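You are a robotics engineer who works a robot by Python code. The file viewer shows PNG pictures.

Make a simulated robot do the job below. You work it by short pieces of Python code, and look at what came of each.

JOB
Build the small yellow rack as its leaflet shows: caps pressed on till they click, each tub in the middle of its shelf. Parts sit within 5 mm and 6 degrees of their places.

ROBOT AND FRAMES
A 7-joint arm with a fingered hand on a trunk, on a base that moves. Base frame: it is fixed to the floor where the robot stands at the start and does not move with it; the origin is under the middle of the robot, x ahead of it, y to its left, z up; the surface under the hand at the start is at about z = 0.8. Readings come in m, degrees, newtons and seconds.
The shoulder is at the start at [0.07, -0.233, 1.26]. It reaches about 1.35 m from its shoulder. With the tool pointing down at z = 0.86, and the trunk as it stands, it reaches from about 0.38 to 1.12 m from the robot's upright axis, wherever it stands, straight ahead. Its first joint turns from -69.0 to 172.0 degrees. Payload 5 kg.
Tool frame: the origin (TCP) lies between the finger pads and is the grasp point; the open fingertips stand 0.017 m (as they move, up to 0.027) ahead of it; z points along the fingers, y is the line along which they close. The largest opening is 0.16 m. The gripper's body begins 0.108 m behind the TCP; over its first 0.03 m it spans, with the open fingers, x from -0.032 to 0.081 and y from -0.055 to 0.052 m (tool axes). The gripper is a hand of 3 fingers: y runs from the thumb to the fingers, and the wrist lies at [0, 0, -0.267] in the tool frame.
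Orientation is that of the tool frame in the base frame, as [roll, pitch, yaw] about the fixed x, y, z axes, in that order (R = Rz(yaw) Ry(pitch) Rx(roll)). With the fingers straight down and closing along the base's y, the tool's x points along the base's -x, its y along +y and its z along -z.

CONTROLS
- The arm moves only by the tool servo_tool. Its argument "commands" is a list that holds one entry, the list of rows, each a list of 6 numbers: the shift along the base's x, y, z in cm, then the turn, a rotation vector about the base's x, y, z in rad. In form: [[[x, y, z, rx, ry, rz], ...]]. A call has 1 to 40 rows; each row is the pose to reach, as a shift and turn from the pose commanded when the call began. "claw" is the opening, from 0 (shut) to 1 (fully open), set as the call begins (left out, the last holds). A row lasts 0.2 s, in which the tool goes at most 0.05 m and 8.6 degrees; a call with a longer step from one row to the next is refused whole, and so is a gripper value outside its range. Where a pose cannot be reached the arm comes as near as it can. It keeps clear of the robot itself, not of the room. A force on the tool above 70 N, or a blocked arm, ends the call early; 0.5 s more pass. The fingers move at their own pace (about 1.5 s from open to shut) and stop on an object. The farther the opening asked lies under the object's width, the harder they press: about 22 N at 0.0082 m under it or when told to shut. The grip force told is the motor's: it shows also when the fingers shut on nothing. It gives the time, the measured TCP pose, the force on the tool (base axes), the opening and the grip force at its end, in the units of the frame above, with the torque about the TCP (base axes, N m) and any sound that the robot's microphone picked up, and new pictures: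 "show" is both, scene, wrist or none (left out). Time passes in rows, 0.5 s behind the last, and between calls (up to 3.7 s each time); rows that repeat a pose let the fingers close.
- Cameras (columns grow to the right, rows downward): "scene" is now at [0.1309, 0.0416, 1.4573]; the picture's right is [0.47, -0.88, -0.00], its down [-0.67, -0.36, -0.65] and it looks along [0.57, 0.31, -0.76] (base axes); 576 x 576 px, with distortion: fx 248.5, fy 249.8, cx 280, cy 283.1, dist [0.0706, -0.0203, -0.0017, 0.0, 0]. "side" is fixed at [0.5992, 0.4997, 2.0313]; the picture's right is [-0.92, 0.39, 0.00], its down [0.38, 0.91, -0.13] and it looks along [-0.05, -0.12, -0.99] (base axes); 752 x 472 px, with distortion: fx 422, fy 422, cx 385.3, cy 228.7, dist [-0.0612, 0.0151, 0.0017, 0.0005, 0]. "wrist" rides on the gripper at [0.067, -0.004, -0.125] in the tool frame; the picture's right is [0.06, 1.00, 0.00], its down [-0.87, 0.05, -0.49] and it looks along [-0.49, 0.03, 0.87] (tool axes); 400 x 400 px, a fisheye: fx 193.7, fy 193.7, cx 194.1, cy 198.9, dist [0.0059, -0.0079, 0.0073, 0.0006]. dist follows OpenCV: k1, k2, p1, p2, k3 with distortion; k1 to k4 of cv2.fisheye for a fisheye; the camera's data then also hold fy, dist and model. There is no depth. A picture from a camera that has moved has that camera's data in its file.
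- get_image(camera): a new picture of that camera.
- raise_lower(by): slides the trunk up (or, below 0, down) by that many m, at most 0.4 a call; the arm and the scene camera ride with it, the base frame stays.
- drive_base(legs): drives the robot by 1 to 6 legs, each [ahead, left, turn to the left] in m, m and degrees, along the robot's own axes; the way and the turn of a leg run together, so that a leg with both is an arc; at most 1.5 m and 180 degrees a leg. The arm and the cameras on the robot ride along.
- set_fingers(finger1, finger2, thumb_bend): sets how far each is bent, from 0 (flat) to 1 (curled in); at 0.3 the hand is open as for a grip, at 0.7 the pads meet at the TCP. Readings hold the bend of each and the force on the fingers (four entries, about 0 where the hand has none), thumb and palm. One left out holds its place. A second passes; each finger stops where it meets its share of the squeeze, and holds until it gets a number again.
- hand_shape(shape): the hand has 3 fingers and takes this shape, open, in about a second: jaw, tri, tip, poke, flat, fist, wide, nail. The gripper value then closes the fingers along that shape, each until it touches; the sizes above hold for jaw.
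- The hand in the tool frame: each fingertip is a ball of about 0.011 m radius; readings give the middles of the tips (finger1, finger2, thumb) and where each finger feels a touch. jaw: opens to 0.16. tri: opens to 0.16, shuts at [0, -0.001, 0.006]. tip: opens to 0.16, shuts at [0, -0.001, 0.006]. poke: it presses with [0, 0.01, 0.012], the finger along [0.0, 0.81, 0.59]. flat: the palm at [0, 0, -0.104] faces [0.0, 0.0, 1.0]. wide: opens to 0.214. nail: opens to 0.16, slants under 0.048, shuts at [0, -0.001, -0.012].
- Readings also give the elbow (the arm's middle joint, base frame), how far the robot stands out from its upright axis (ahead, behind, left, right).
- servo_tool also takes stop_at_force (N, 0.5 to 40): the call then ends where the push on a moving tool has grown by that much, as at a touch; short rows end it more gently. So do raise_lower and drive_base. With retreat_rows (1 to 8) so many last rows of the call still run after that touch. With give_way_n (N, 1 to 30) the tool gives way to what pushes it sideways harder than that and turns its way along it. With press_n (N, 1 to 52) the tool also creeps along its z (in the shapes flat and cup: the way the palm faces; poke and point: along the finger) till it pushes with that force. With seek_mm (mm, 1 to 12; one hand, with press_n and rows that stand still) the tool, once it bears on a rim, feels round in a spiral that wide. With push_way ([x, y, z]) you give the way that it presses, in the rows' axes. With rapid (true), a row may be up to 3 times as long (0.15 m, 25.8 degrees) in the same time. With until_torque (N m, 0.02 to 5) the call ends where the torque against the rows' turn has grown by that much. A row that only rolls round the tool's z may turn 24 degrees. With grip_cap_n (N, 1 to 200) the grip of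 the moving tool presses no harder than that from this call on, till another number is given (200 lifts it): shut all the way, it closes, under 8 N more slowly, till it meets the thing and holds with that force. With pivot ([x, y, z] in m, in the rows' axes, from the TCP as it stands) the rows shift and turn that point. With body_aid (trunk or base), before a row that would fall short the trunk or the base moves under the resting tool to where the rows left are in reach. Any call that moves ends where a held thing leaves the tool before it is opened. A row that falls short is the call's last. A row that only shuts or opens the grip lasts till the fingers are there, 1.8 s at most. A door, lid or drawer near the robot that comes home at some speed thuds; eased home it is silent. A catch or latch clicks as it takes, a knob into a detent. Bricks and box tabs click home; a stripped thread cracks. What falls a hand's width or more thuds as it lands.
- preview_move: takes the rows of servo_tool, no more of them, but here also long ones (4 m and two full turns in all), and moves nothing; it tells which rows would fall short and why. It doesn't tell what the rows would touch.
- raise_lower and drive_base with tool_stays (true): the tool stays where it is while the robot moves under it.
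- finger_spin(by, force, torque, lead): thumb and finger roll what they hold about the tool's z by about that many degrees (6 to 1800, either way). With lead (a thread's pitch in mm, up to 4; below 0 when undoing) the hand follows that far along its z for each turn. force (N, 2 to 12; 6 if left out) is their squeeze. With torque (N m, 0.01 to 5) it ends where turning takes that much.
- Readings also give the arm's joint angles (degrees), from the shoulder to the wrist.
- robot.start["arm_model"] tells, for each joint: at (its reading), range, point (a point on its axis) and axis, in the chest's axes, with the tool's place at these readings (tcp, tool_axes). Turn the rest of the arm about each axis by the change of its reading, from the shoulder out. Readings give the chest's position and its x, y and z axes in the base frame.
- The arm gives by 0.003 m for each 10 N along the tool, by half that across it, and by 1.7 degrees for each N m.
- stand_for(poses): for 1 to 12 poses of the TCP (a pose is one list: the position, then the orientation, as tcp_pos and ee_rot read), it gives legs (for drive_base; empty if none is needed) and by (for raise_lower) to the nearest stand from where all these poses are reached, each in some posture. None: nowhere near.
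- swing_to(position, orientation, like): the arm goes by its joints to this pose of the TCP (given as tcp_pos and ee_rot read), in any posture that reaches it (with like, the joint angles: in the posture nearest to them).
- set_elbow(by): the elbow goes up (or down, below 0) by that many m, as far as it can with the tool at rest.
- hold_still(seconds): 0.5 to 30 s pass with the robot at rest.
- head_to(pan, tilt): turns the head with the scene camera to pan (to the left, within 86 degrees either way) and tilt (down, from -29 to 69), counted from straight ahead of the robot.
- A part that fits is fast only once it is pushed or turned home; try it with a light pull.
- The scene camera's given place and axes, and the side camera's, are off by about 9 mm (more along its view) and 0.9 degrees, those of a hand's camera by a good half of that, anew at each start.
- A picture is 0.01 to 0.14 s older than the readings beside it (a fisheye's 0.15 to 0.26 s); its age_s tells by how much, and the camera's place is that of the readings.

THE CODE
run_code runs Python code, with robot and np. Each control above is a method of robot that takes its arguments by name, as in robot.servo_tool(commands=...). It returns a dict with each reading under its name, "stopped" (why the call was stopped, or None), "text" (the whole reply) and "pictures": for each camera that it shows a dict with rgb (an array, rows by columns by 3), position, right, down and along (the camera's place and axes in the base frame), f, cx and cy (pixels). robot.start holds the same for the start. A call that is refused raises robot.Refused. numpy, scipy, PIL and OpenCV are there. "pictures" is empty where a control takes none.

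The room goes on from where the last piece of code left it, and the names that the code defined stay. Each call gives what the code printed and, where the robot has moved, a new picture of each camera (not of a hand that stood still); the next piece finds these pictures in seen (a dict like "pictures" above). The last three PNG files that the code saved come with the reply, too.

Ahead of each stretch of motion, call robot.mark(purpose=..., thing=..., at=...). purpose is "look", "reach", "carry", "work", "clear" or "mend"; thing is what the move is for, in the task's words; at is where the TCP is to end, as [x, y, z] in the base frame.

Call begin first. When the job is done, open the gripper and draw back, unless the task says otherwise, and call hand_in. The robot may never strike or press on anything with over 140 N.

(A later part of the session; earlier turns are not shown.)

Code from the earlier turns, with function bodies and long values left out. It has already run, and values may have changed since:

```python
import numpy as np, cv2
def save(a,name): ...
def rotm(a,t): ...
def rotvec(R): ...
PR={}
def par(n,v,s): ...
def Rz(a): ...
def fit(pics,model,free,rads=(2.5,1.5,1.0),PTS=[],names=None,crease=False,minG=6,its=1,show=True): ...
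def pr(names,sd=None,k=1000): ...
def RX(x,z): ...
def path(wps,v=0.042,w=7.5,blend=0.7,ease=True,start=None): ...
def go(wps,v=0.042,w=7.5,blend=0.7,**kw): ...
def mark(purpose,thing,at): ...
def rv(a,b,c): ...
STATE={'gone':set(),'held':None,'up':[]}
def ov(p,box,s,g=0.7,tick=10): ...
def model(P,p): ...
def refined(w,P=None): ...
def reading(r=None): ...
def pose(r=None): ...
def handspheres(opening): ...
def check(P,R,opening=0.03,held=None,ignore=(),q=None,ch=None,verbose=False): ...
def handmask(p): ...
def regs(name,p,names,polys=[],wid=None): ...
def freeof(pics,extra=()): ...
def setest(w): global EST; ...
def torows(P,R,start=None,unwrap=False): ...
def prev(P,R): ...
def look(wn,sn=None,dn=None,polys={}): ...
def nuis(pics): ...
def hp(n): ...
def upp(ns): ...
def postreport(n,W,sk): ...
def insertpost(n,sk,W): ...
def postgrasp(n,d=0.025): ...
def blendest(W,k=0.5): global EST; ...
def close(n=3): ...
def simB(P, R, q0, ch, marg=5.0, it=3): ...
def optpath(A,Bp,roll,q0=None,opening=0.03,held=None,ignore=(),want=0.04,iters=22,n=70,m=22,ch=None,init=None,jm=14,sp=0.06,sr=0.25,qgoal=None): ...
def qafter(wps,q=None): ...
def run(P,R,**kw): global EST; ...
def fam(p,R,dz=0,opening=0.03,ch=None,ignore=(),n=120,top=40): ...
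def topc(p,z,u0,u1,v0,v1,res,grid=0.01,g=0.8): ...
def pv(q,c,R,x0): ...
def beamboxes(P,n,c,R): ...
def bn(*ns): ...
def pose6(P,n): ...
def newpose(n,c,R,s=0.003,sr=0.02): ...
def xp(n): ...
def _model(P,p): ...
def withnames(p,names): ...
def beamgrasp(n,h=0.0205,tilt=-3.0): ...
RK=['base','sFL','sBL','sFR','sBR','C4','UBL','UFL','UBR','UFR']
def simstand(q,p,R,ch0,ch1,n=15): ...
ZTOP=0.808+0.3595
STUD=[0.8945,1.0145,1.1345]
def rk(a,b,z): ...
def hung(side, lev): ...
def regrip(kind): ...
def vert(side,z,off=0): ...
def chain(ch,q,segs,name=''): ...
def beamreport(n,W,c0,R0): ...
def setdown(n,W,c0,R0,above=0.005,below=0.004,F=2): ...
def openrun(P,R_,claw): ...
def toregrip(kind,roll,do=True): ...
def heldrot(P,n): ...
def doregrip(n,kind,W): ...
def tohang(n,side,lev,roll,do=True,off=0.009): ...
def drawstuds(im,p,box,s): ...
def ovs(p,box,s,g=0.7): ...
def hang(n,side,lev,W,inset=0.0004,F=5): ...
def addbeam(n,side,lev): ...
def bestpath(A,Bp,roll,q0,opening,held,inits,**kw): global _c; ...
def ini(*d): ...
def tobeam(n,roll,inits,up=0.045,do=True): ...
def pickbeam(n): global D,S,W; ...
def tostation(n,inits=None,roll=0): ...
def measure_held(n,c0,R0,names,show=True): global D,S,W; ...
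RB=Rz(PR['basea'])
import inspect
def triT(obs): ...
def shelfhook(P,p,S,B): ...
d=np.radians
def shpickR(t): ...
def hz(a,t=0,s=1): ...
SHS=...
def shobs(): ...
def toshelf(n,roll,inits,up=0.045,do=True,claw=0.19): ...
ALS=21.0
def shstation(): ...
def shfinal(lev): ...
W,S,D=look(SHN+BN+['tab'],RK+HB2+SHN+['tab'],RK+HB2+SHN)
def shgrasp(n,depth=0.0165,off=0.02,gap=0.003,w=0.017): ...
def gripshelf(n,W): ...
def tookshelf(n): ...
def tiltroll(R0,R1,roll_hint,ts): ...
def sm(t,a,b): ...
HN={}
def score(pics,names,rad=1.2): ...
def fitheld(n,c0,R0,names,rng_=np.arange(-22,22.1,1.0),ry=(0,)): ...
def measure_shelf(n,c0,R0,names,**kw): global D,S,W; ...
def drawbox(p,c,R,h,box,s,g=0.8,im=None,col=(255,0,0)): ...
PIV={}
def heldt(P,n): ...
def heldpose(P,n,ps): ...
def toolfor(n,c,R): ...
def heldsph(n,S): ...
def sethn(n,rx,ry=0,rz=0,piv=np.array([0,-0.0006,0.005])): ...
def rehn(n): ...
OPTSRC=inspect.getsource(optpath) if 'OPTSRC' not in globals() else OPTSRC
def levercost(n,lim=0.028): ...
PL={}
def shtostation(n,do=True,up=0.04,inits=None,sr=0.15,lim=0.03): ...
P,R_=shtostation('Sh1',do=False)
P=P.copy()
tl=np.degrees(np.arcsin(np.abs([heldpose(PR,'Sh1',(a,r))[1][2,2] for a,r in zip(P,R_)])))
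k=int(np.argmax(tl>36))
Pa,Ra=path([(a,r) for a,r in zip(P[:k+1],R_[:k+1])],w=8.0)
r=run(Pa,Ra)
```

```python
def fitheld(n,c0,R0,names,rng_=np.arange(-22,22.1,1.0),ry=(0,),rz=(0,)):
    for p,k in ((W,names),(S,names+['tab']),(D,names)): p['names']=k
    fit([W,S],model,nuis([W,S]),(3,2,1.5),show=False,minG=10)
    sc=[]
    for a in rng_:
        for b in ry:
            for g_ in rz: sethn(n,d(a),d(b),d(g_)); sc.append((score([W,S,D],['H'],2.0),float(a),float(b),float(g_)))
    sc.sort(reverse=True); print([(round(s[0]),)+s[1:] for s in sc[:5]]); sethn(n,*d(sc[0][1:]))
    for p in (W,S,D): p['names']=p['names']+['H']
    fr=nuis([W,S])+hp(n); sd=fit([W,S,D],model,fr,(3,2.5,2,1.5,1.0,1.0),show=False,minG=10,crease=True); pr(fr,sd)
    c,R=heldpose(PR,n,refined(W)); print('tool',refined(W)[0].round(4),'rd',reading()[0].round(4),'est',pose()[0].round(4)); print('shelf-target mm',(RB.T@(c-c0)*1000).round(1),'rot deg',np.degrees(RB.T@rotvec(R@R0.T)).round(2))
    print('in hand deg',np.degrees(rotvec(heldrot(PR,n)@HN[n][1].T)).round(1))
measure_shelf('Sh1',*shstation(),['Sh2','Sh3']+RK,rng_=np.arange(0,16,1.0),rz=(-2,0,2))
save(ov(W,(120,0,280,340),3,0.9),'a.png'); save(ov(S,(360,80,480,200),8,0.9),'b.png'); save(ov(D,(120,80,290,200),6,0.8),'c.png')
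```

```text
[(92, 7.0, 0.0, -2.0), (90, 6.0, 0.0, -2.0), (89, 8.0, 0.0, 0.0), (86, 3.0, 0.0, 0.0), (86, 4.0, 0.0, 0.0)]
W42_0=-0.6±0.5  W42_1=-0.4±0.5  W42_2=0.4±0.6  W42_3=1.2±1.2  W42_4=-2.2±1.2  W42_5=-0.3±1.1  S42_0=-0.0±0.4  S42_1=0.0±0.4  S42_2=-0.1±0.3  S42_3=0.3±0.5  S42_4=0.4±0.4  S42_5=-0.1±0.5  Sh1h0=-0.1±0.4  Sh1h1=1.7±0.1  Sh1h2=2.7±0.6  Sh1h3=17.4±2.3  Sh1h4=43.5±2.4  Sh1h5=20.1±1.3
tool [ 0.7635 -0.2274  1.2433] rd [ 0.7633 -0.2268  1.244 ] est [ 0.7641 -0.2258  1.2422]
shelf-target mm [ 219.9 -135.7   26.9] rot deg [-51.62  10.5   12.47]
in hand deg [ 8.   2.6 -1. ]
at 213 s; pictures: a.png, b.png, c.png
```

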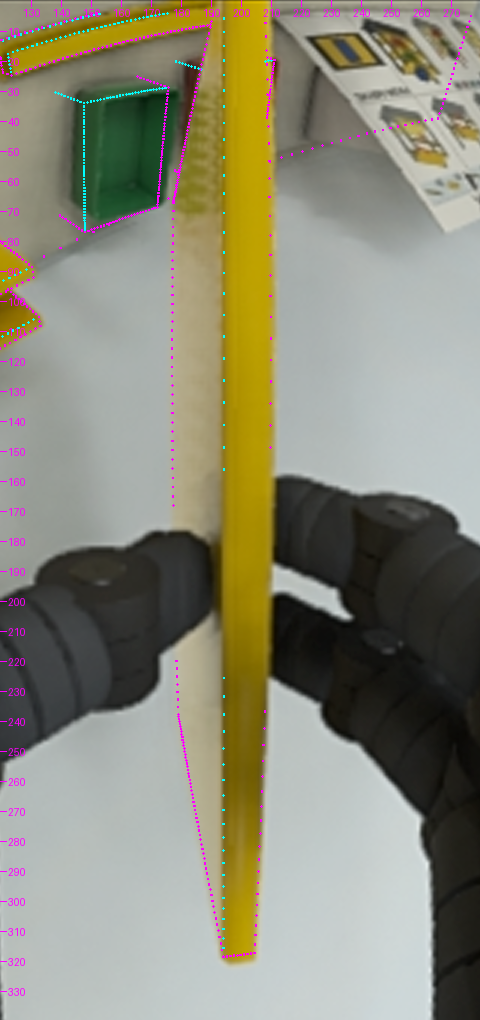

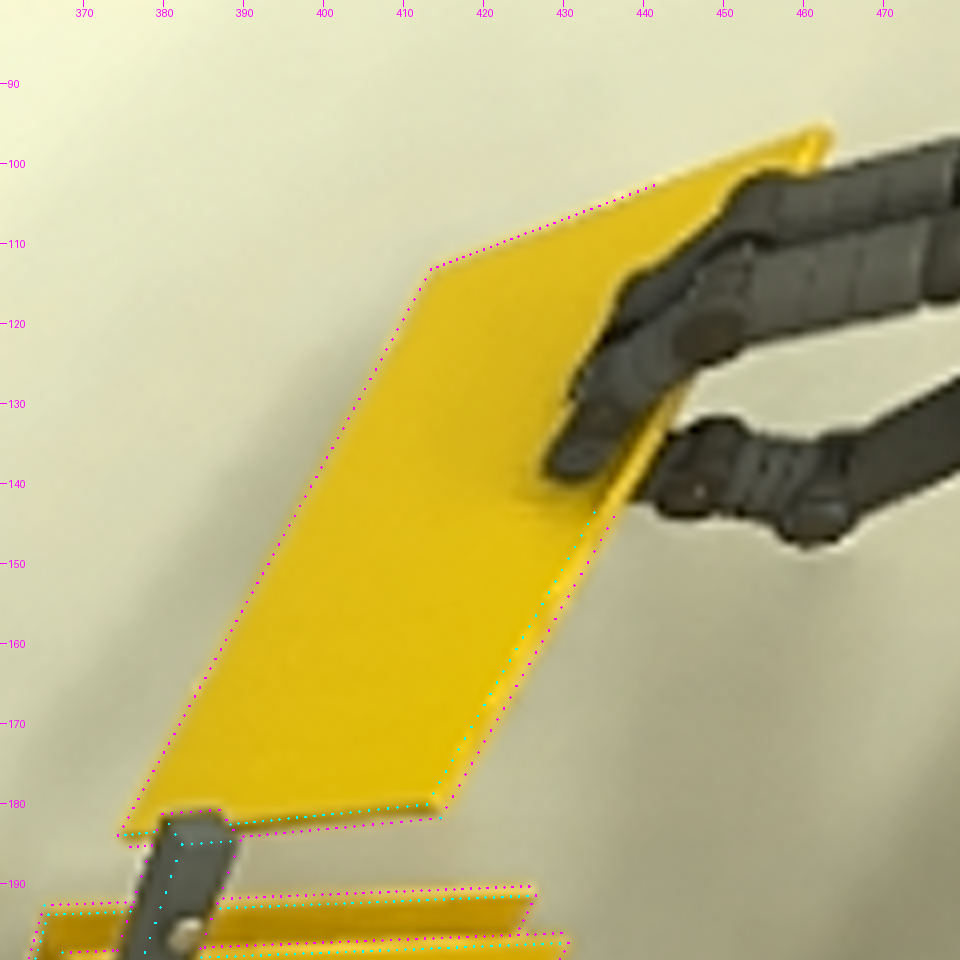

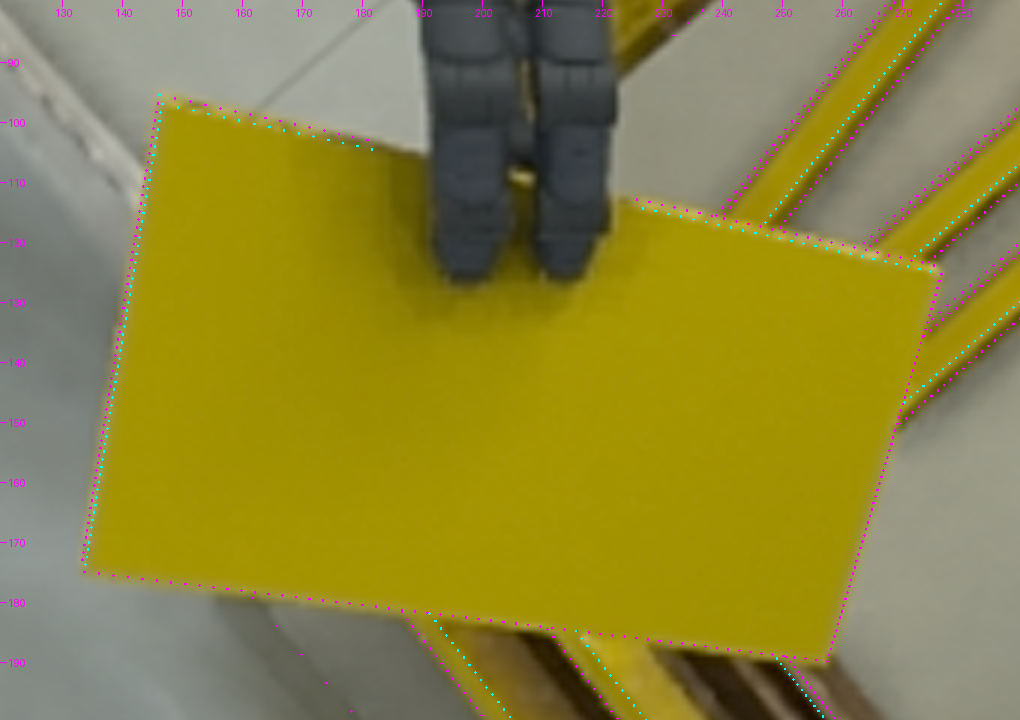

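```python
HN0={'Sh1':HN['Sh1']}
rehn('Sh1'); sethn('Sh1',d(5))
cS,RS=shstation(); Rt=rotm(RS[:,0],-d(4))@RS; print('far dir z',(-Rt[:,1])[2])
if (-Rt[:,1])[2]>0: Rt=rotm(RS[:,0],d(4))@RS
tp=toolfor('Sh1',cS+[0,0,0.028],Rt); HS_=heldsph('Sh1',SHS); p,R=pose()
mid=bestpath((p,R),tp,40,None,0.01,HS_,[ini((0.0,0,0.03),(0,0,0.04),(0,0,0.03))],iters=25,n=70,m=14,want=0.035,sp=0.03,sr=0.08,xc=levercost('Sh1',0.028))
P,R_=path(mid,w=7.5,v=0.036); check(P,R_,0.01,HS_); ok=prev(P,R_); print(P.round(3))
if ok: mark('carry','shelf',toolfor('Sh1',cS,RS)[0]); r=run(P,R_); print(r['touch'],r['fingertips'],r['finger forces'])
```

```text
far dir z -0.0697564737441253
costs [0.95]
rows 12 ik True margin (11, 4) qend [  92.  134. -122.  133.   26.   16.   73.] elbow [-0.14 -0.44  1.32]
   [(('held', 'UBR'), (0.021, 11)), (('hand', 'UFR'), (0.022, 11)), (('held', 'UFR'), (0.032, 11)), (('arm', 'big'), (0.059, 4))]
every row is in reach
[[ 0.762 -0.226  1.245]
 [ 0.754 -0.225  1.254]
 [ 0.741 -0.221  1.266]
 [ 0.723 -0.212  1.274]
 [ 0.699 -0.199  1.275]
 [ 0.67  -0.182  1.268]
 [ 0.642 -0.165  1.257]
 [ 0.613 -0.148  1.244]
 [ 0.585 -0.133  1.23 ]
 [ 0.557 -0.117  1.216]
 [ 0.535 -0.106  1.206]
 [ 0.529 -0.103  1.204]]
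t 216.8 tcpT [ 0.5276 -0.1061  1.204 ] rot [80.8, -2.3, 146.1] F [ 0.1  0.2 -3. ] M [-0.07  0.13  0.02] w 0.0053 g 21.8 q [93.4, 134.8, -121.3, 132.7, 23.7, 17.5, 72.7] chz 1.3553 stopped None
   reading-est [-0.0017 -0.0028  0.0004] 0.54
[[0.0151, 0.0051, 0.0046], [-0.0146, 0.0058, 0.0049], [0.0, -0.0056, 0.0065]] [[0.0148, 0.013, 0.0072], [-0.0147, 0.0126, 0.0071], [0.0002, -0.0132, 0.0038]] [10.9, 10.7, 0.1, 0.1, 23.9, 0.0]
at 217 s; pictures: scene, wrist, side
```

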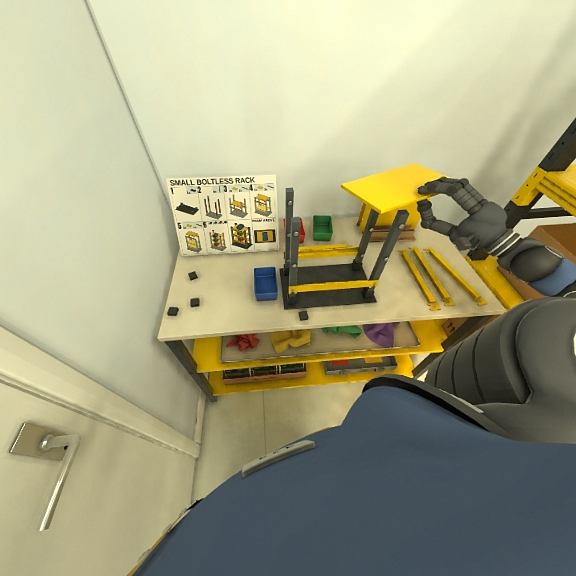

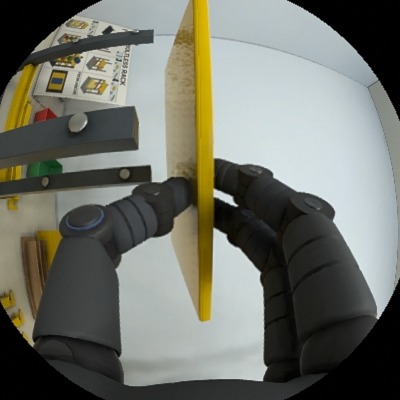

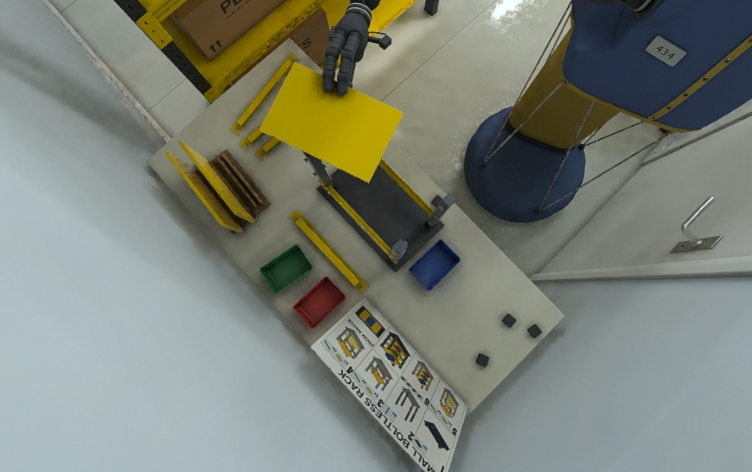

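```python
measure_shelf('Sh1',*shstation(),['Sh2','Sh3']+RK,rng_=np.arange(0,12,1.0),rz=(-1,1))
save(ov(W,(0,0,300,340),3,0.9),'a.png'); save(ov(S,(330,150,460,230),8,0.9),'b.png'); save(ov(D,(250,50,410,200),6,0.8),'c.png')
```

```text
[(180, 5.0, 0.0, 1.0), (163, 6.0, 0.0, 1.0), (157, 5.0, 0.0, -1.0), (153, 7.0, 0.0, -1.0), (150, 6.0, 0.0, -1.0)]
W43_0=0.8±0.2  W43_1=-0.3±0.2  W43_2=-0.0±0.3  W43_3=0.5±0.7  W43_4=-0.1±0.9  W43_5=-0.4±0.8  S43_0=-0.0±0.4  S43_1=-0.2±0.4  S43_2=0.0±0.3  S43_3=0.1±0.5  S43_4=0.3±0.4  S43_5=0.0±0.6  Sh1h0=-0.1±0.2  Sh1h1=2.2±0.1  Sh1h2=0.2±0.3  Sh1h3=25.0±1.2  Sh1h4=-16.7±1.9  Sh1h5=-10.9±0.8
tool [ 0.5285 -0.1045  1.2034] rd [ 0.5276 -0.1061  1.204 ] est [ 0.5293 -0.1033  1.2036]
shelf-target mm [-0.8 -1.9 28.4] rot deg [-1.94  5.3  -0.38]
in hand deg [ 6.4 -1.   0.4]
at 217 s; pictures: a.png, b.png, c.png
```

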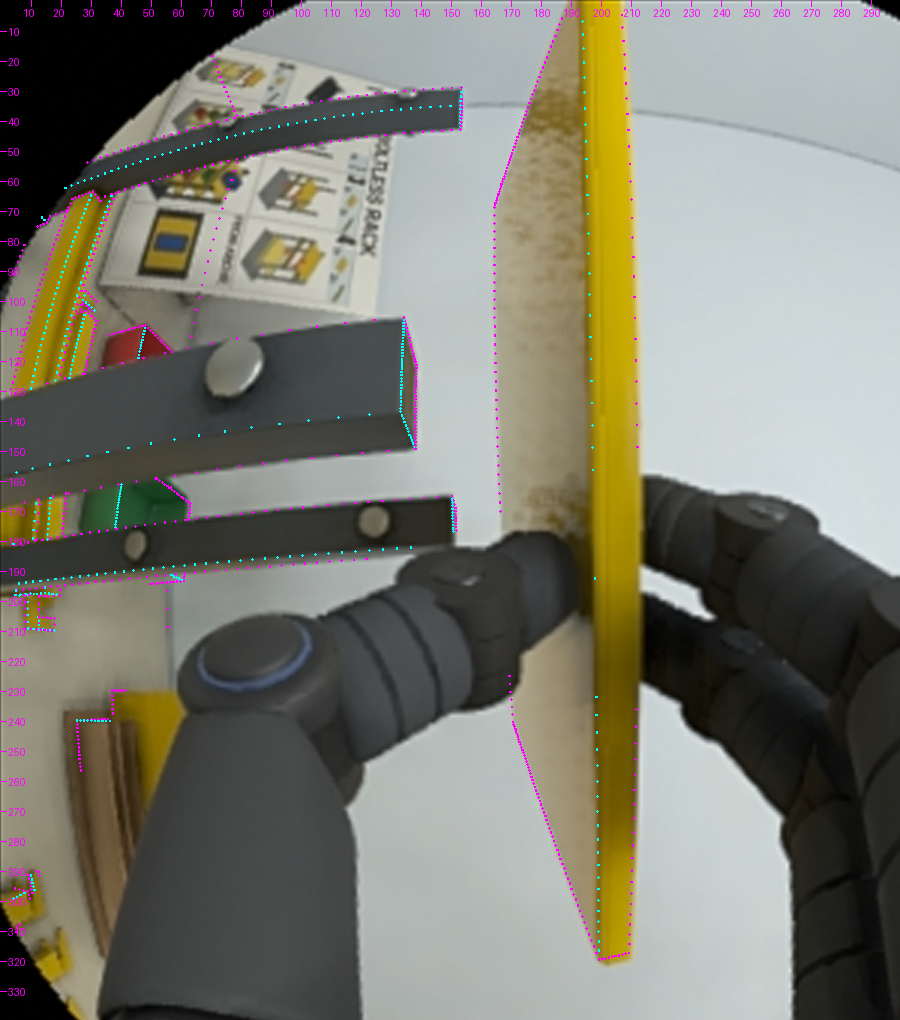

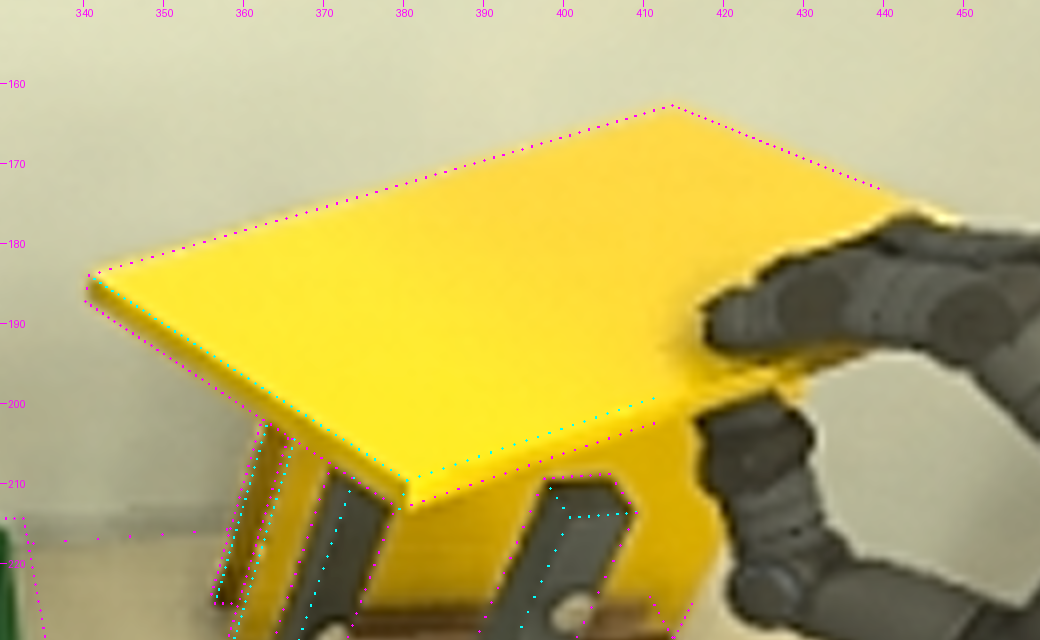

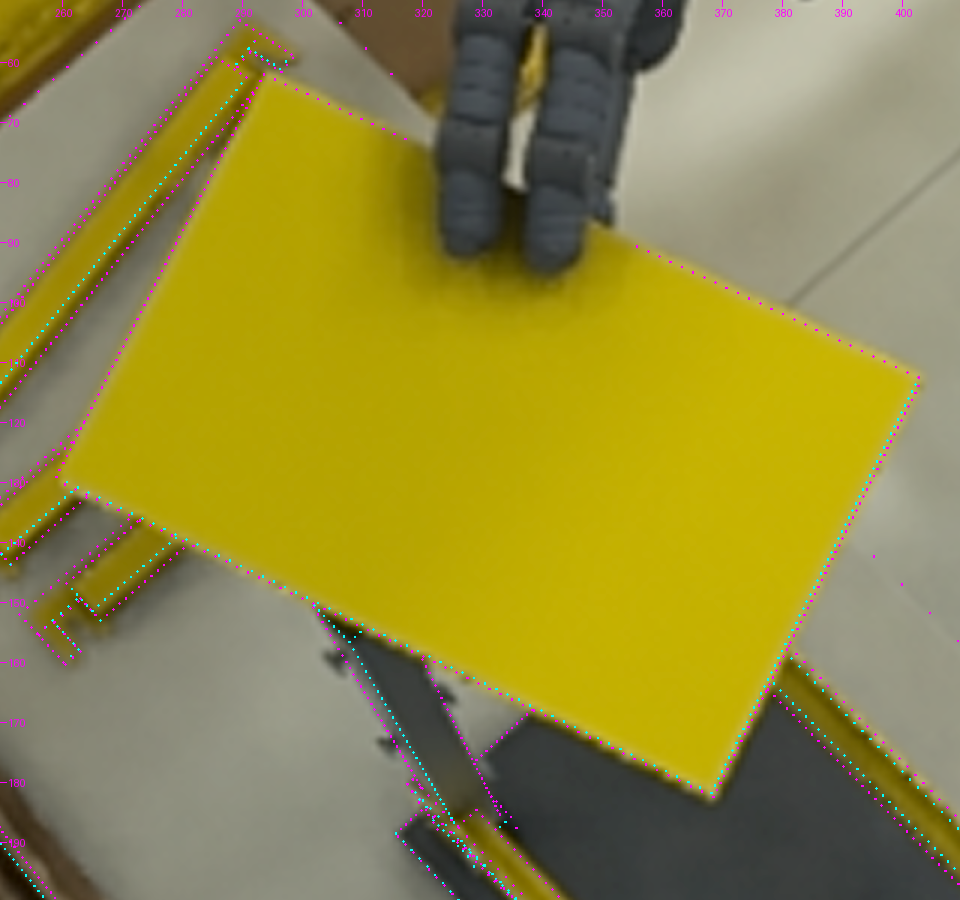

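```python
def shstation():
    e=np.array([np.cos(d(ALS)),np.sin(d(ALS)),0]); Up=-e; N=np.array([0,0,-1.0]); L=np.cross(Up,N)
    return rk(0,-0.1403,ZTOP+0.0045),np.array([L,Up,N]).T
def shfinal(lev):
    Up=-RB[:,0]; N=np.array([0,0,-1.0]); L=np.cross(Up,N)
    return rk(0,0,STUD[lev]+0.007+0.0045),np.array([L,Up,N]).T
def toolpiv(n,c,Rs,Rtool):
    piv=PIV[n][0]+np.array([PR[f'{n}h{i}'] for i in range(3)]); loc=heldrot(PR,n).T@(piv-heldt(PR,n))
    return c+Rs@loc-Rtool@piv
def shsetdown(n,W):
    blendest(W,0.9); p,R=pose(); cS,RS=shstation(); t=toolpiv(n,cS,RS,R); print(p,t)
    mark('carry','shelf',t); r=go([(t+[0,0,0.016],R,0.01),(t+[0,0,0.006],R,0.006)]); r=go([(t-[0,0,0.005],R)],v=0.0025,blend=0,stop_at_force=2.5)
    print('rest',((reading()[0]-t)*1000).round(1),r['touch']); return r
r=shsetdown('Sh1',W)
```

```text
[ 0.5285 -0.1044  1.2035] [ 0.5292 -0.1031  1.1696]
t 218.3 tcpT [ 0.5283 -0.1034  1.1776] rot [80.6, -2.2, 146.0] F [-0.  -0.9 -0.9] M [-0.06  0.07 -0.03] w 0.0048 g 21.8 q [94.7, 133.8, -125.5, 131.4, 25.5, 18.4, 70.5] chz 1.3553 stopped None
t 219.9 tcpT [ 0.5282 -0.1042  1.171 ] rot [80.7, -2.1, 146.2] F [-0.   0.2 -0.3] M [-0.08  0.07 -0.02] w 0.005 g 21.8 q [94.9, 133.6, -126.4, 131.0, 25.9, 18.8, 70.1] chz 1.3553 stopped stopped in row 5: the force on the tool changed by as much as was asked; the commanded pose now lies on the row's line, as far along as the tool got
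rest [-1.  -1.1  1.4] [[0.0156, 0.0054, 0.0048], [-0.015, 0.0046, 0.0048], [-0.0002, -0.0057, 0.0062]]
at 220 s; pictures: scene, wrist, side
```

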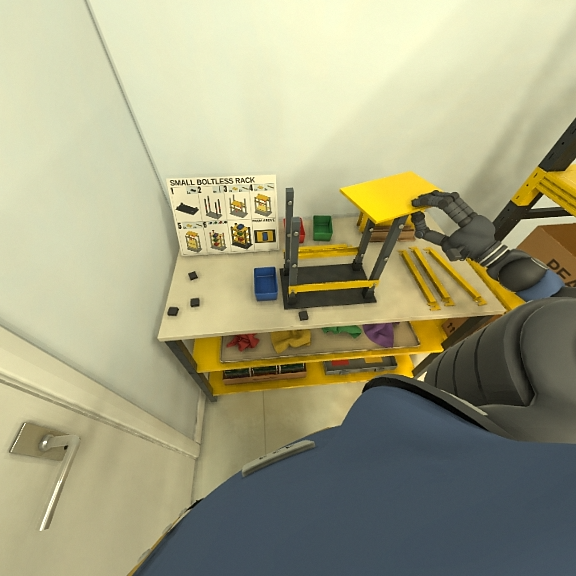

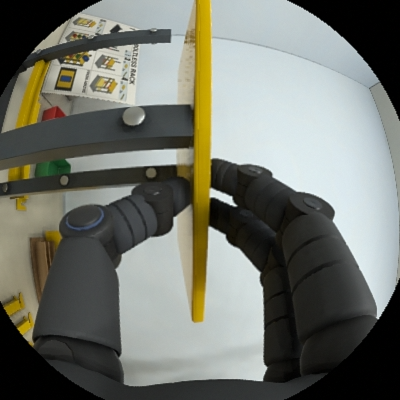

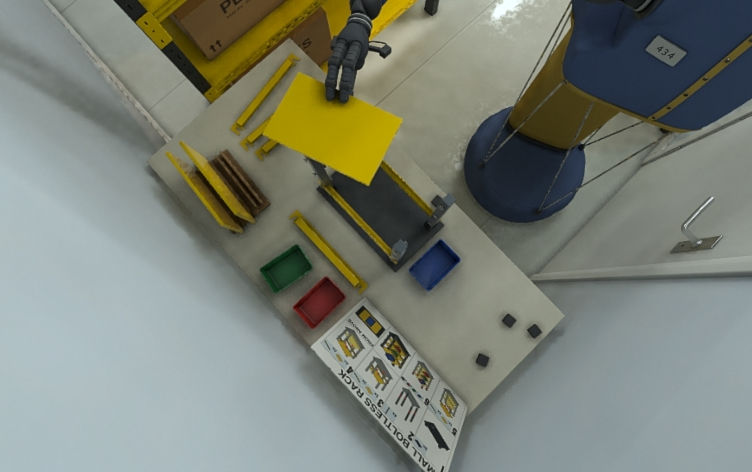

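```python
def shclear(P,R_,c,Rs,opening):
    HS=handspheres(opening); h=np.array([0.127,0.08,0.0045]); out=[]
    for p,r in zip(P,R_):
        l=(p+HS[:,:3]@r.T-c)@Rs; e=np.abs(l)-h; out.append((np.linalg.norm(np.maximum(e,0),axis=1)+np.minimum(e.max(1),0)-HS[:,3]).min())
    return np.array(out)
DEP=0.07
def shswivel(n,do=True):
    p,R=pose(); cS,RS=shstation(); L=RS[:,0]; Rg=RX(np.cross([0,0,1],-L),-L); g=cS+L*(0.127-DEP)+[0,0,0.0006]
    a0=np.degrees(np.arctan2(R[1,2],R[0,2])); a1=np.degrees(np.arctan2(Rg[1,2],Rg[0,2])); wps=[]
    for t,rad in ((0.2,0.088),(0.5,0.095),(0.8,0.082)):
        a=a0+(a1-a0)*t; Rm=hz(a,-9*(1-t)**2); q=cS-np.array([np.cos(d(a)),np.sin(d(a)),0])*rad; q[2]=g[2]; wps.append((q,Rm))
    P,R_=path(wps+[(g,Rg)],w=8.0); print(shclear(P,R_,cS,RS,0.045).round(3)); check(P,R_,0.045); ok=prev(P,R_)
    if ok and do: mark('reach','shelf',g); return openrun(P,R_,0.28)
    return P,R_
P,R_=shswivel('Sh1',False); print(P.round(3))
```

```text
[0.017 0.018 0.018 0.018 0.018 0.018 0.018 0.018 0.018 0.018 0.018 0.018]
rows 12 ik True margin (14, 4) qend [  93.   97. -114.   84.   13.   99.   82.] elbow [ 0.21 -0.43  1.33]
   [(('hand', 'UFR'), (0.017, 0)), (('hand', 'UBR'), (0.039, 11)), (('arm', 'big'), (0.056, 5))]
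every row is in reach
[[ 0.528 -0.106  1.171]
 [ 0.528 -0.115  1.172]
 [ 0.529 -0.126  1.172]
 [ 0.536 -0.134  1.173]
 [ 0.545 -0.142  1.173]
 [ 0.556 -0.148  1.173]
 [ 0.567 -0.147  1.173]
 [ 0.579 -0.144  1.173]
 [ 0.59  -0.138  1.173]
 [ 0.598 -0.126  1.173]
 [ 0.602 -0.116  1.173]
 [ 0.604 -0.113  1.173]]
at 220 s; pictures: scene, wrist, side
```

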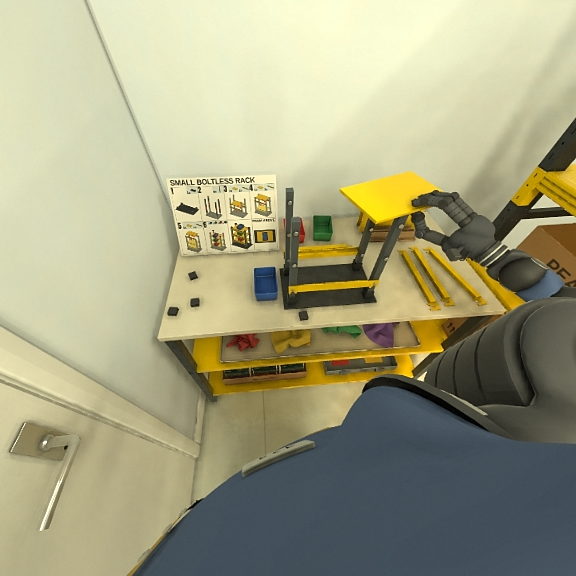

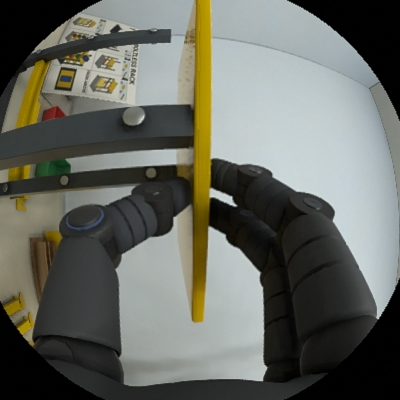

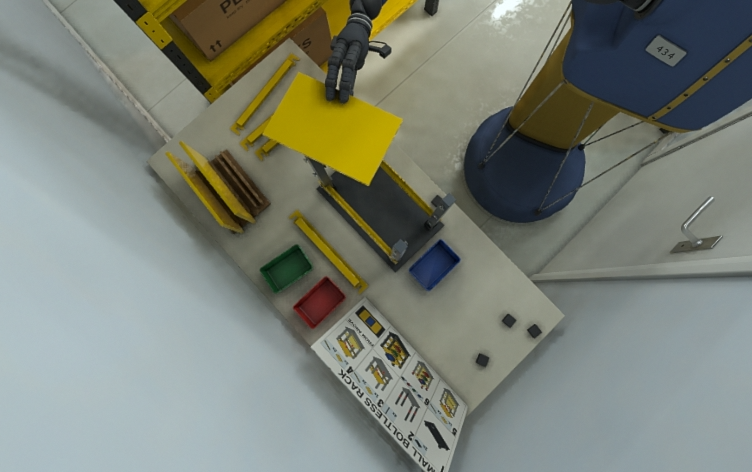

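```python
rehn('Sh1'); measure_shelf('Sh1',*shstation(),['Sh2','Sh3']+RK,rng_=np.arange(-8,-2,1.0))
c,Rs=heldpose(PR,'Sh1',refined(W)); cS,RS=shstation()
if abs((RB.T@(c-cS))[1])<0.004:
    blendest(W,0.8); P,R_=shswivel('Sh1',False); mark('reach','shelf',P[-1]); r=openrun(P,R_,0.28)
    STATE['held']=None; STATE['set'].append('Sh1'); newpose('Sh1s',np.r_[c[:2],cS[2]],Rz(rotvec(Rs@RS.T)[2])@RS,(0.003,0.003,0.001),(0.005,0.005,0.02))
```

```text
[(196, -7.0, 0.0, 0.0), (173, -6.0, 0.0, 0.0), (169, -8.0, 0.0, 0.0), (163, -5.0, 0.0, 0.0), (159, -4.0, 0.0, 0.0)]
W44_0=-0.2±0.2  W44_1=0.7±0.1  W44_2=-0.5±0.3  W44_3=0.8±0.7  W44_4=-3.4±0.9  W44_5=2.1±0.7  S44_0=-0.0±0.4  S44_1=0.0±0.4  S44_2=0.2±0.3  S44_3=0.1±0.5  S44_4=0.3±0.4  S44_5=0.3±0.6  Sh1h0=0.3±0.3  Sh1h1=1.4±0.1  Sh1h2=0.2±0.4  Sh1h3=14.5±1.7  Sh1h4=-5.6±2.2  Sh1h5=6.2±0.9
tool [ 0.5294 -0.1034  1.1699] rd [ 0.5282 -0.1042  1.171 ] est [ 0.5282 -0.1042  1.171 ]
shelf-target mm [ 0.3 -0.9  0.6] rot deg [ 1.98  0.38 -0.81]
in hand deg [-6.2 -0.3  0.3]
[0.016 0.017 0.018 0.018 0.018 0.018 0.018 0.018 0.018 0.018 0.018 0.018]
rows 12 ik True margin (14, 4) qend [  93.   97. -114.   84.   13.   99.   82.] elbow [ 0.21 -0.43  1.33]
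   [(('hand', 'UFR'), (0.016, 0)), (('hand', 'UBR'), (0.039, 11)), (('arm', 'big'), (0.056, 5))]
every row is in reach
t 224.7 tcpT [ 0.6025 -0.1137  1.1739] rot [89.9, 0.2, -138.5] F [-0.6  1.1  0.2] M [-0.01  0.   -0.01] w 0.0452 g 0.1 q [93.5, 98.5, -113.8, 85.4, 15.3, 98.7, 84.6] chz 1.3551 stopped None
at 225 s; pictures: scene, wrist, side
```

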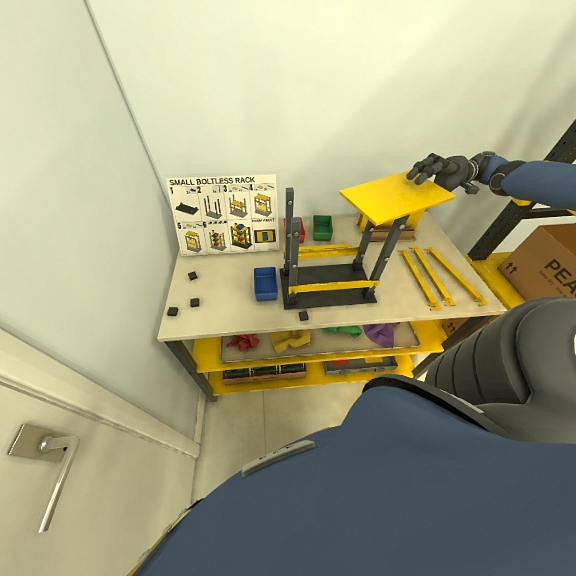

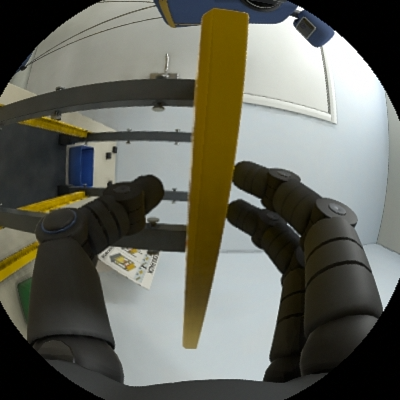

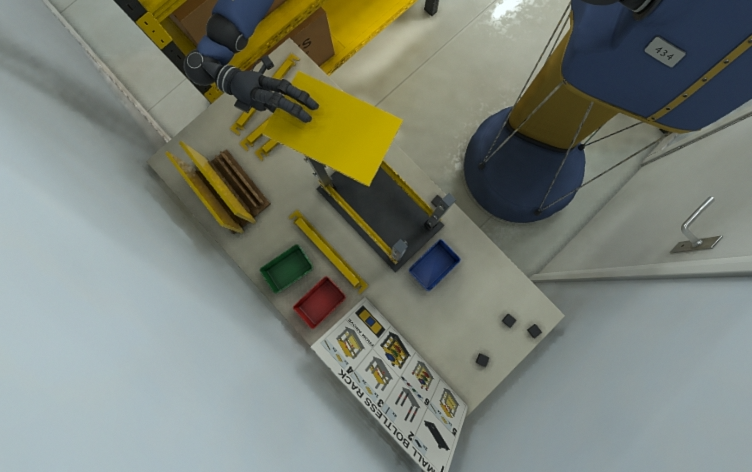

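```python
W,S,D=look(RK+['Sh1'],RK+['tab','Sh1'],RK+['Sh1'])
par('shL',0.2535,0.001); par('shW',0.1595,0.001); par('shT',0.009,0.0005)
fr=nuis([W,S])+xp('Sh1s'); sd=fit([W,S,D],model,fr,(5,3,2,1.5),show=False,minG=10,crease=True)
fr+=['shL','shW','shT']; sd=fit([W,S,D],model,fr,(1.5,1,1),show=False,minG=10,crease=True); pr(fr,sd)
print(refined(W)[0],pose()[0],cS)
save(ov(W,(0,0,300,370),3,0.9),'a.png'); save(ov(D,(250,50,410,200),6,0.8),'c.png')
```

```text
W45_0=-1.4±0.2  W45_1=1.2±0.2  W45_2=2.3±0.2  W45_3=0.2±0.6  W45_4=-1.0±0.9  W45_5=1.7±0.7  S45_0=-0.1±0.4  S45_1=-0.3±0.4  S45_2=-0.4±0.3  S45_3=0.3±0.5  S45_4=0.4±0.4  S45_5=-0.8±0.6  Sh1sx0=583.6±0.2  Sh1sx1=-60.2±0.2  Sh1sx2=1173.5±0.2  Sh1sx3=7.9±1.0  Sh1sx4=2.8±0.9  Sh1sx5=4.1±1.8  shL=254.2±0.4  shW=159.3±0.3  shT=9.5±0.1
[ 0.6049 -0.1111  1.1719] [ 0.6036 -0.1128  1.1726] [ 0.5832 -0.0596  1.172 ]
at 225 s; pictures: a.png, c.png
```

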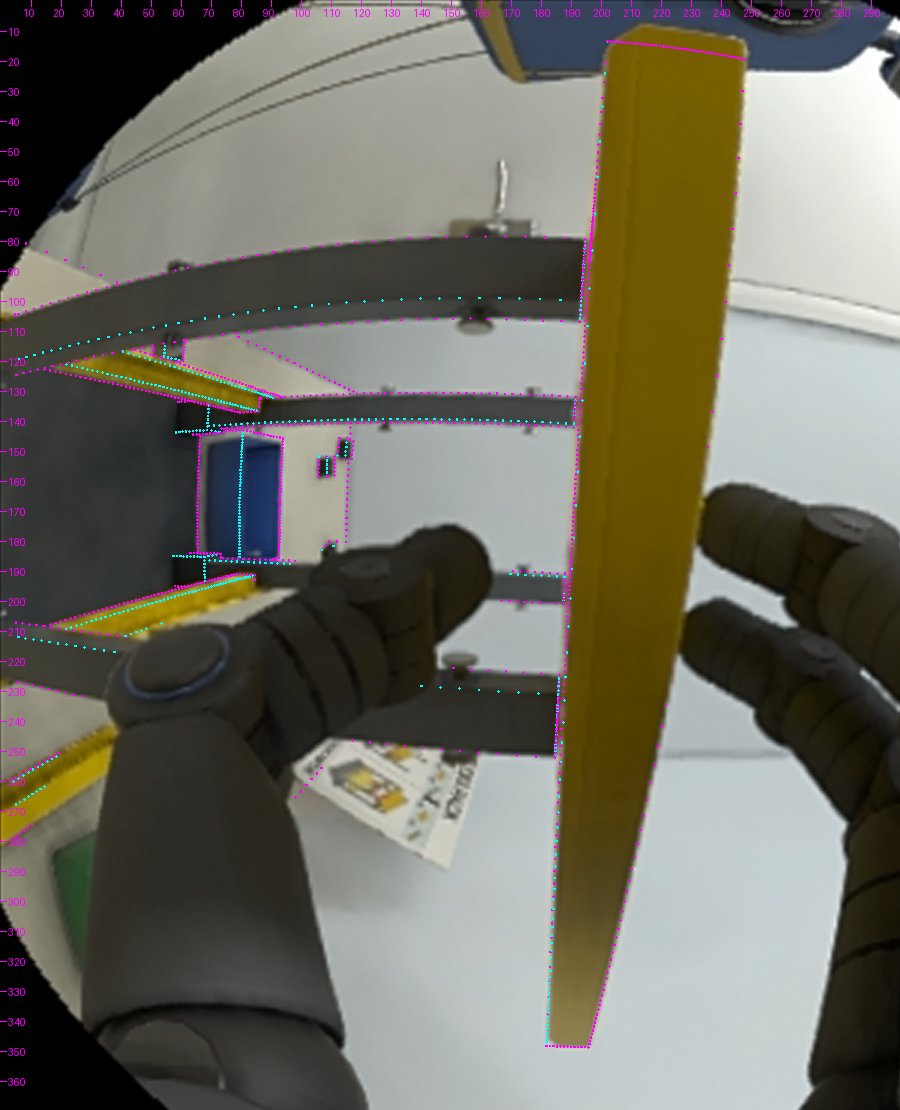

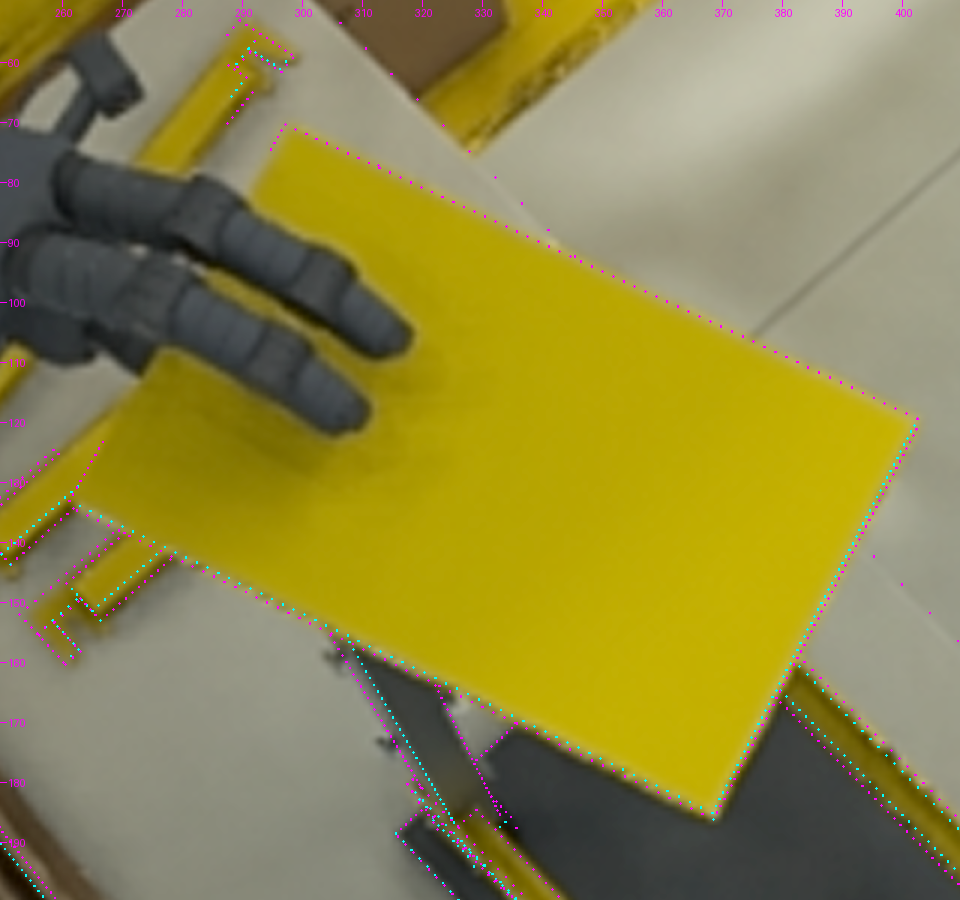

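```python
SHS=np.array([[x,y,0,0.005] for x in np.linspace(-0.122,0.122,17) for y in np.linspace(-0.075,0.075,9) if abs(x)>0.12 or abs(y)>0.07])
def shfinal(lev):
    Up=-RB[:,0]; N=np.array([0,0,-1.0]); L=np.cross(Up,N)
    return rk(0,0,STUD[lev]+0.007+0.005),np.array([L,Up,N]).T
def shregrip(n,W):
    blendest(W,0.9); c,Rs=pose6(PR,n+'s'); L=Rs[:,0].copy(); L[2]=0; L/=np.linalg.norm(L); Rg=RX(np.cross([0,0,1],-L),-L); g=c+Rs[:,0]*(0.127-DEP)
    mark('reach','shelf',g); r=go([(g,Rg,0.005)],claw=0.12); r=close(1); print(r['fingertips'])
    STATE['set'].remove(n); STATE['held']=n; HN[n]=(Rg.T@(c-g),Rg.T@Rs); sethn(n,0)
def tilted(lev,t,far,dv=0.0,du=0.0):
    # shelf dipped by t degrees, its far lower edge `far` above the ledges
    c,R=shfinal(lev); Rt=rotm(RB[:,0],-d(t))@R
    return c+RB@[du,dv,0]+[0,0,far+0.127*np.sin(d(t))],Rt
def shdown(n,lev,do=True,t=25,far=0.03):
    sethn(n,d(12)); p,R=pose(); HS_=heldsph(n,SHS); zt_=ZTOP-(STUD[lev]+0.007)-0.254*np.sin(d(t))
    A=toolfor(n,*tilted(lev,t,max(zt_+0.04,far+0.012),-0.003)); Bq=toolfor(n,*tilted(lev,t,max(zt_+0.005,far+0.004),-0.001)); C=toolfor(n,*tilted(lev,t,far,-0.001))
    up=p+[0,0,0.042]; Rm=rv(*(0.55*rotvec(A[1]@R.T)))@R; m=(up+A[0])/2; m[2]=max(up[2],A[0][2])+0.008
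    wps=[(p+[0,0,0.015],R,0.008),(up,R,0.02),(m,Rm,0.03),(*A,0.025),(*Bq,0.016),(*C,0.032)]
    P,R_=path(wps,w=7); check(P[4:],R_[4:],0.01,HS_); ok=prev(P,R_)
    if ok and do: mark('carry','shelf',toolfor(n,*shfinal(lev))[0]); return run(P,R_)
    return P,R_
shregrip('Sh1',W)
P,R_=shdown('Sh1',0,False); q=check(P,R_,0.01,heldsph('Sh1',SHS),verbose=True); print([round(float(-heldpose(PR,'Sh1',(a,r))[1][2,0]),2) for a,r in zip(P,R_)])
```

```text
t 225.7 tcpT [ 0.6009 -0.1159  1.1742] rot [89.8, 0.0, -138.7] F [ 0.7 -0.2 -0.9] M [-0.02 -0.05  0.02] w 0.0206 g 0.1 q [93.5, 98.9, -113.8, 85.7, 14.9, 98.4, 84.4] chz 1.3551 stopped None
   reading-est [-0.0026 -0.0023  0.0012] 0.21
t 227.0 tcpT [ 0.6011 -0.1158  1.1743] rot [89.7, 0.1, -138.7] F [-0.6 -0.3  1. ] M [ 0.04 -0.04  0.  ] w 0.0111 g 22.1 q [93.7, 98.9, -113.9, 85.7, 14.8, 98.4, 84.3] chz 1.3551 stopped None
   mean force [0.02, -0.06, 0.44]
  touch [[0.0149, 0.0026, 0.0043], [-0.0145, 0.003, 0.0061], [0.0002, -0.0066, 0.0033]] [6.9, 9.7, 0.0, 0.0, 15.9, 0.1]
[[0.0151, 0.0105, 0.0038], [-0.0155, 0.0108, 0.0059], [0.0005, -0.0163, 0.0026]]
rows 14 ik True margin (22, 6) qend [ 14. 101. -60. 105.  21.  55.  68.] elbow [ 0.25 -0.41  1.42]
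   [(('hand', 'UFR'), (0.013, 13)), (('held', 'UBL'), (0.014, 13)), (('held', 'UFL'), (0.014, 13)), (('held', 'UBR'), (0.014, 13)), (('held', 'UFR'), (0.014, 13)), (('held', 'hB1'), (0.022, 13)), (('held', 'hB2'), (0.022, 13))]
every row is in reach
0 [ 0.603 -0.114  1.174] [  93.   98. -114.   85.   15.   98.   84.] True (-0.014, 'held', 'UFR') [ 0.21 -0.43  1.33]
1 [ 0.603 -0.114  1.18 ] [  93.   98. -113.   85.   15.   98.   85.] True (-0.01, 'held', 'UFR') [ 0.21 -0.43  1.33]
2 [ 0.603 -0.114  1.19 ] [  93.   99. -112.   86.   15.   98.   87.] True (0.0, 'held', 'UFR') [ 0.2  -0.43  1.33]
3 [ 0.603 -0.112  1.205] [  92.   99. -109.   86.   17.   98.   89.] True (0.013, 'held', 'UFR') [ 0.2  -0.43  1.34]
4 [ 0.601 -0.096  1.216] [  80.  100. -100.   89.   26.   93.   97.] True (0.026, 'held', 'UFR') [ 0.19 -0.43  1.35]
5 [ 0.597 -0.07   1.22 ] [ 50. 102. -77.  94.  37.  84. 102.] True (0.032, 'hand', 'UBR') [ 0.2  -0.43  1.41]
6 [ 0.593 -0.043  1.219] [ 35. 106. -66.  99.  34.  76.  95.] True (0.027, 'hand', 'UBR') [ 0.19 -0.42  1.46]
7 [ 0.59  -0.021  1.21 ] [ 29. 109. -62. 103.  30.  70.  90.] True (0.027, 'hand', 'UBR') [ 0.19 -0.42  1.49]
8 [ 0.586 -0.001  1.198] [ 26. 110. -60. 107.  28.  64.  86.] True (0.03, 'hand', 'UBR') [ 0.19 -0.41  1.51]
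9 [0.584 0.018 1.186] [ 23. 111. -59. 110.  26.  59.  83.] True (0.022, 'held', 'UBL') [ 0.19 -0.41  1.52]
10 [0.582 0.026 1.171] [ 22. 111. -59. 111.  25.  57.  81.] True (0.016, 'held', 'UBL') [ 0.2  -0.41  1.52]
11 [0.582 0.027 1.155] [ 21. 110. -59. 111.  24.  56.  80.] True (0.014, 'held', 'UBL') [ 0.2  -0.41  1.51]
12 [0.582 0.028 1.133] [ 20. 109. -59. 110.  24.  56.  78.] True (0.013, 'hand', 'UFR') [ 0.21 -0.41  1.5 ]
13 [0.582 0.028 1.103] [ 18. 107. -59. 109.  24.  56.  76.] True (0.013, 'hand', 'UFR') [ 0.22 -0.41  1.48]
14 [0.582 0.028 1.073] [ 16. 105. -60. 108.  23.  55.  73.] True (0.013, 'hand', 'UFR') [ 0.23 -0.41  1.47]
15 [0.582 0.028 1.042] [ 15. 103. -60. 106.  22.  55.  71.] True (0.013, 'hand', 'UFR') [ 0.24 -0.41  1.44]
16 [0.582 0.028 1.02 ] [ 14. 101. -60. 105.  22.  55.  69.] True (0.013, 'hand', 'UFR') [ 0.25 -0.41  1.43]
17 [0.582 0.028 1.014] [ 14. 101. -60. 105.  21.  55.  68.] True (0.013, 'hand', 'UFR') [ 0.25 -0.41  1.42]
rows 18 ik True margin (17, 6) qend [ 14. 101. -60. 105.  21.  55.  68.] elbow [ 0.25 -0.41  1.42]
   [(('held', 'UFR'), (-0.014, 0)), (('held', 'UBR'), (-0.005, 0)), (('hand', 'UFR'), (0.013, 17)), (('held', 'UBL'), (0.014, 17)), (('held', 'UFL'), (0.014, 17)), (('held', 'hB1'), (0.022, 17)), (('held', 'hB2'), (0.022, 17))]
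[-0.2, -0.2, -0.2, -0.2, -0.23, -0.28, -0.32, -0.36, -0.39, -0.41, -0.42, -0.42, -0.42, -0.42, -0.42, -0.42, -0.42, -0.42]
at 227 s; pictures: scene, wrist, side
```

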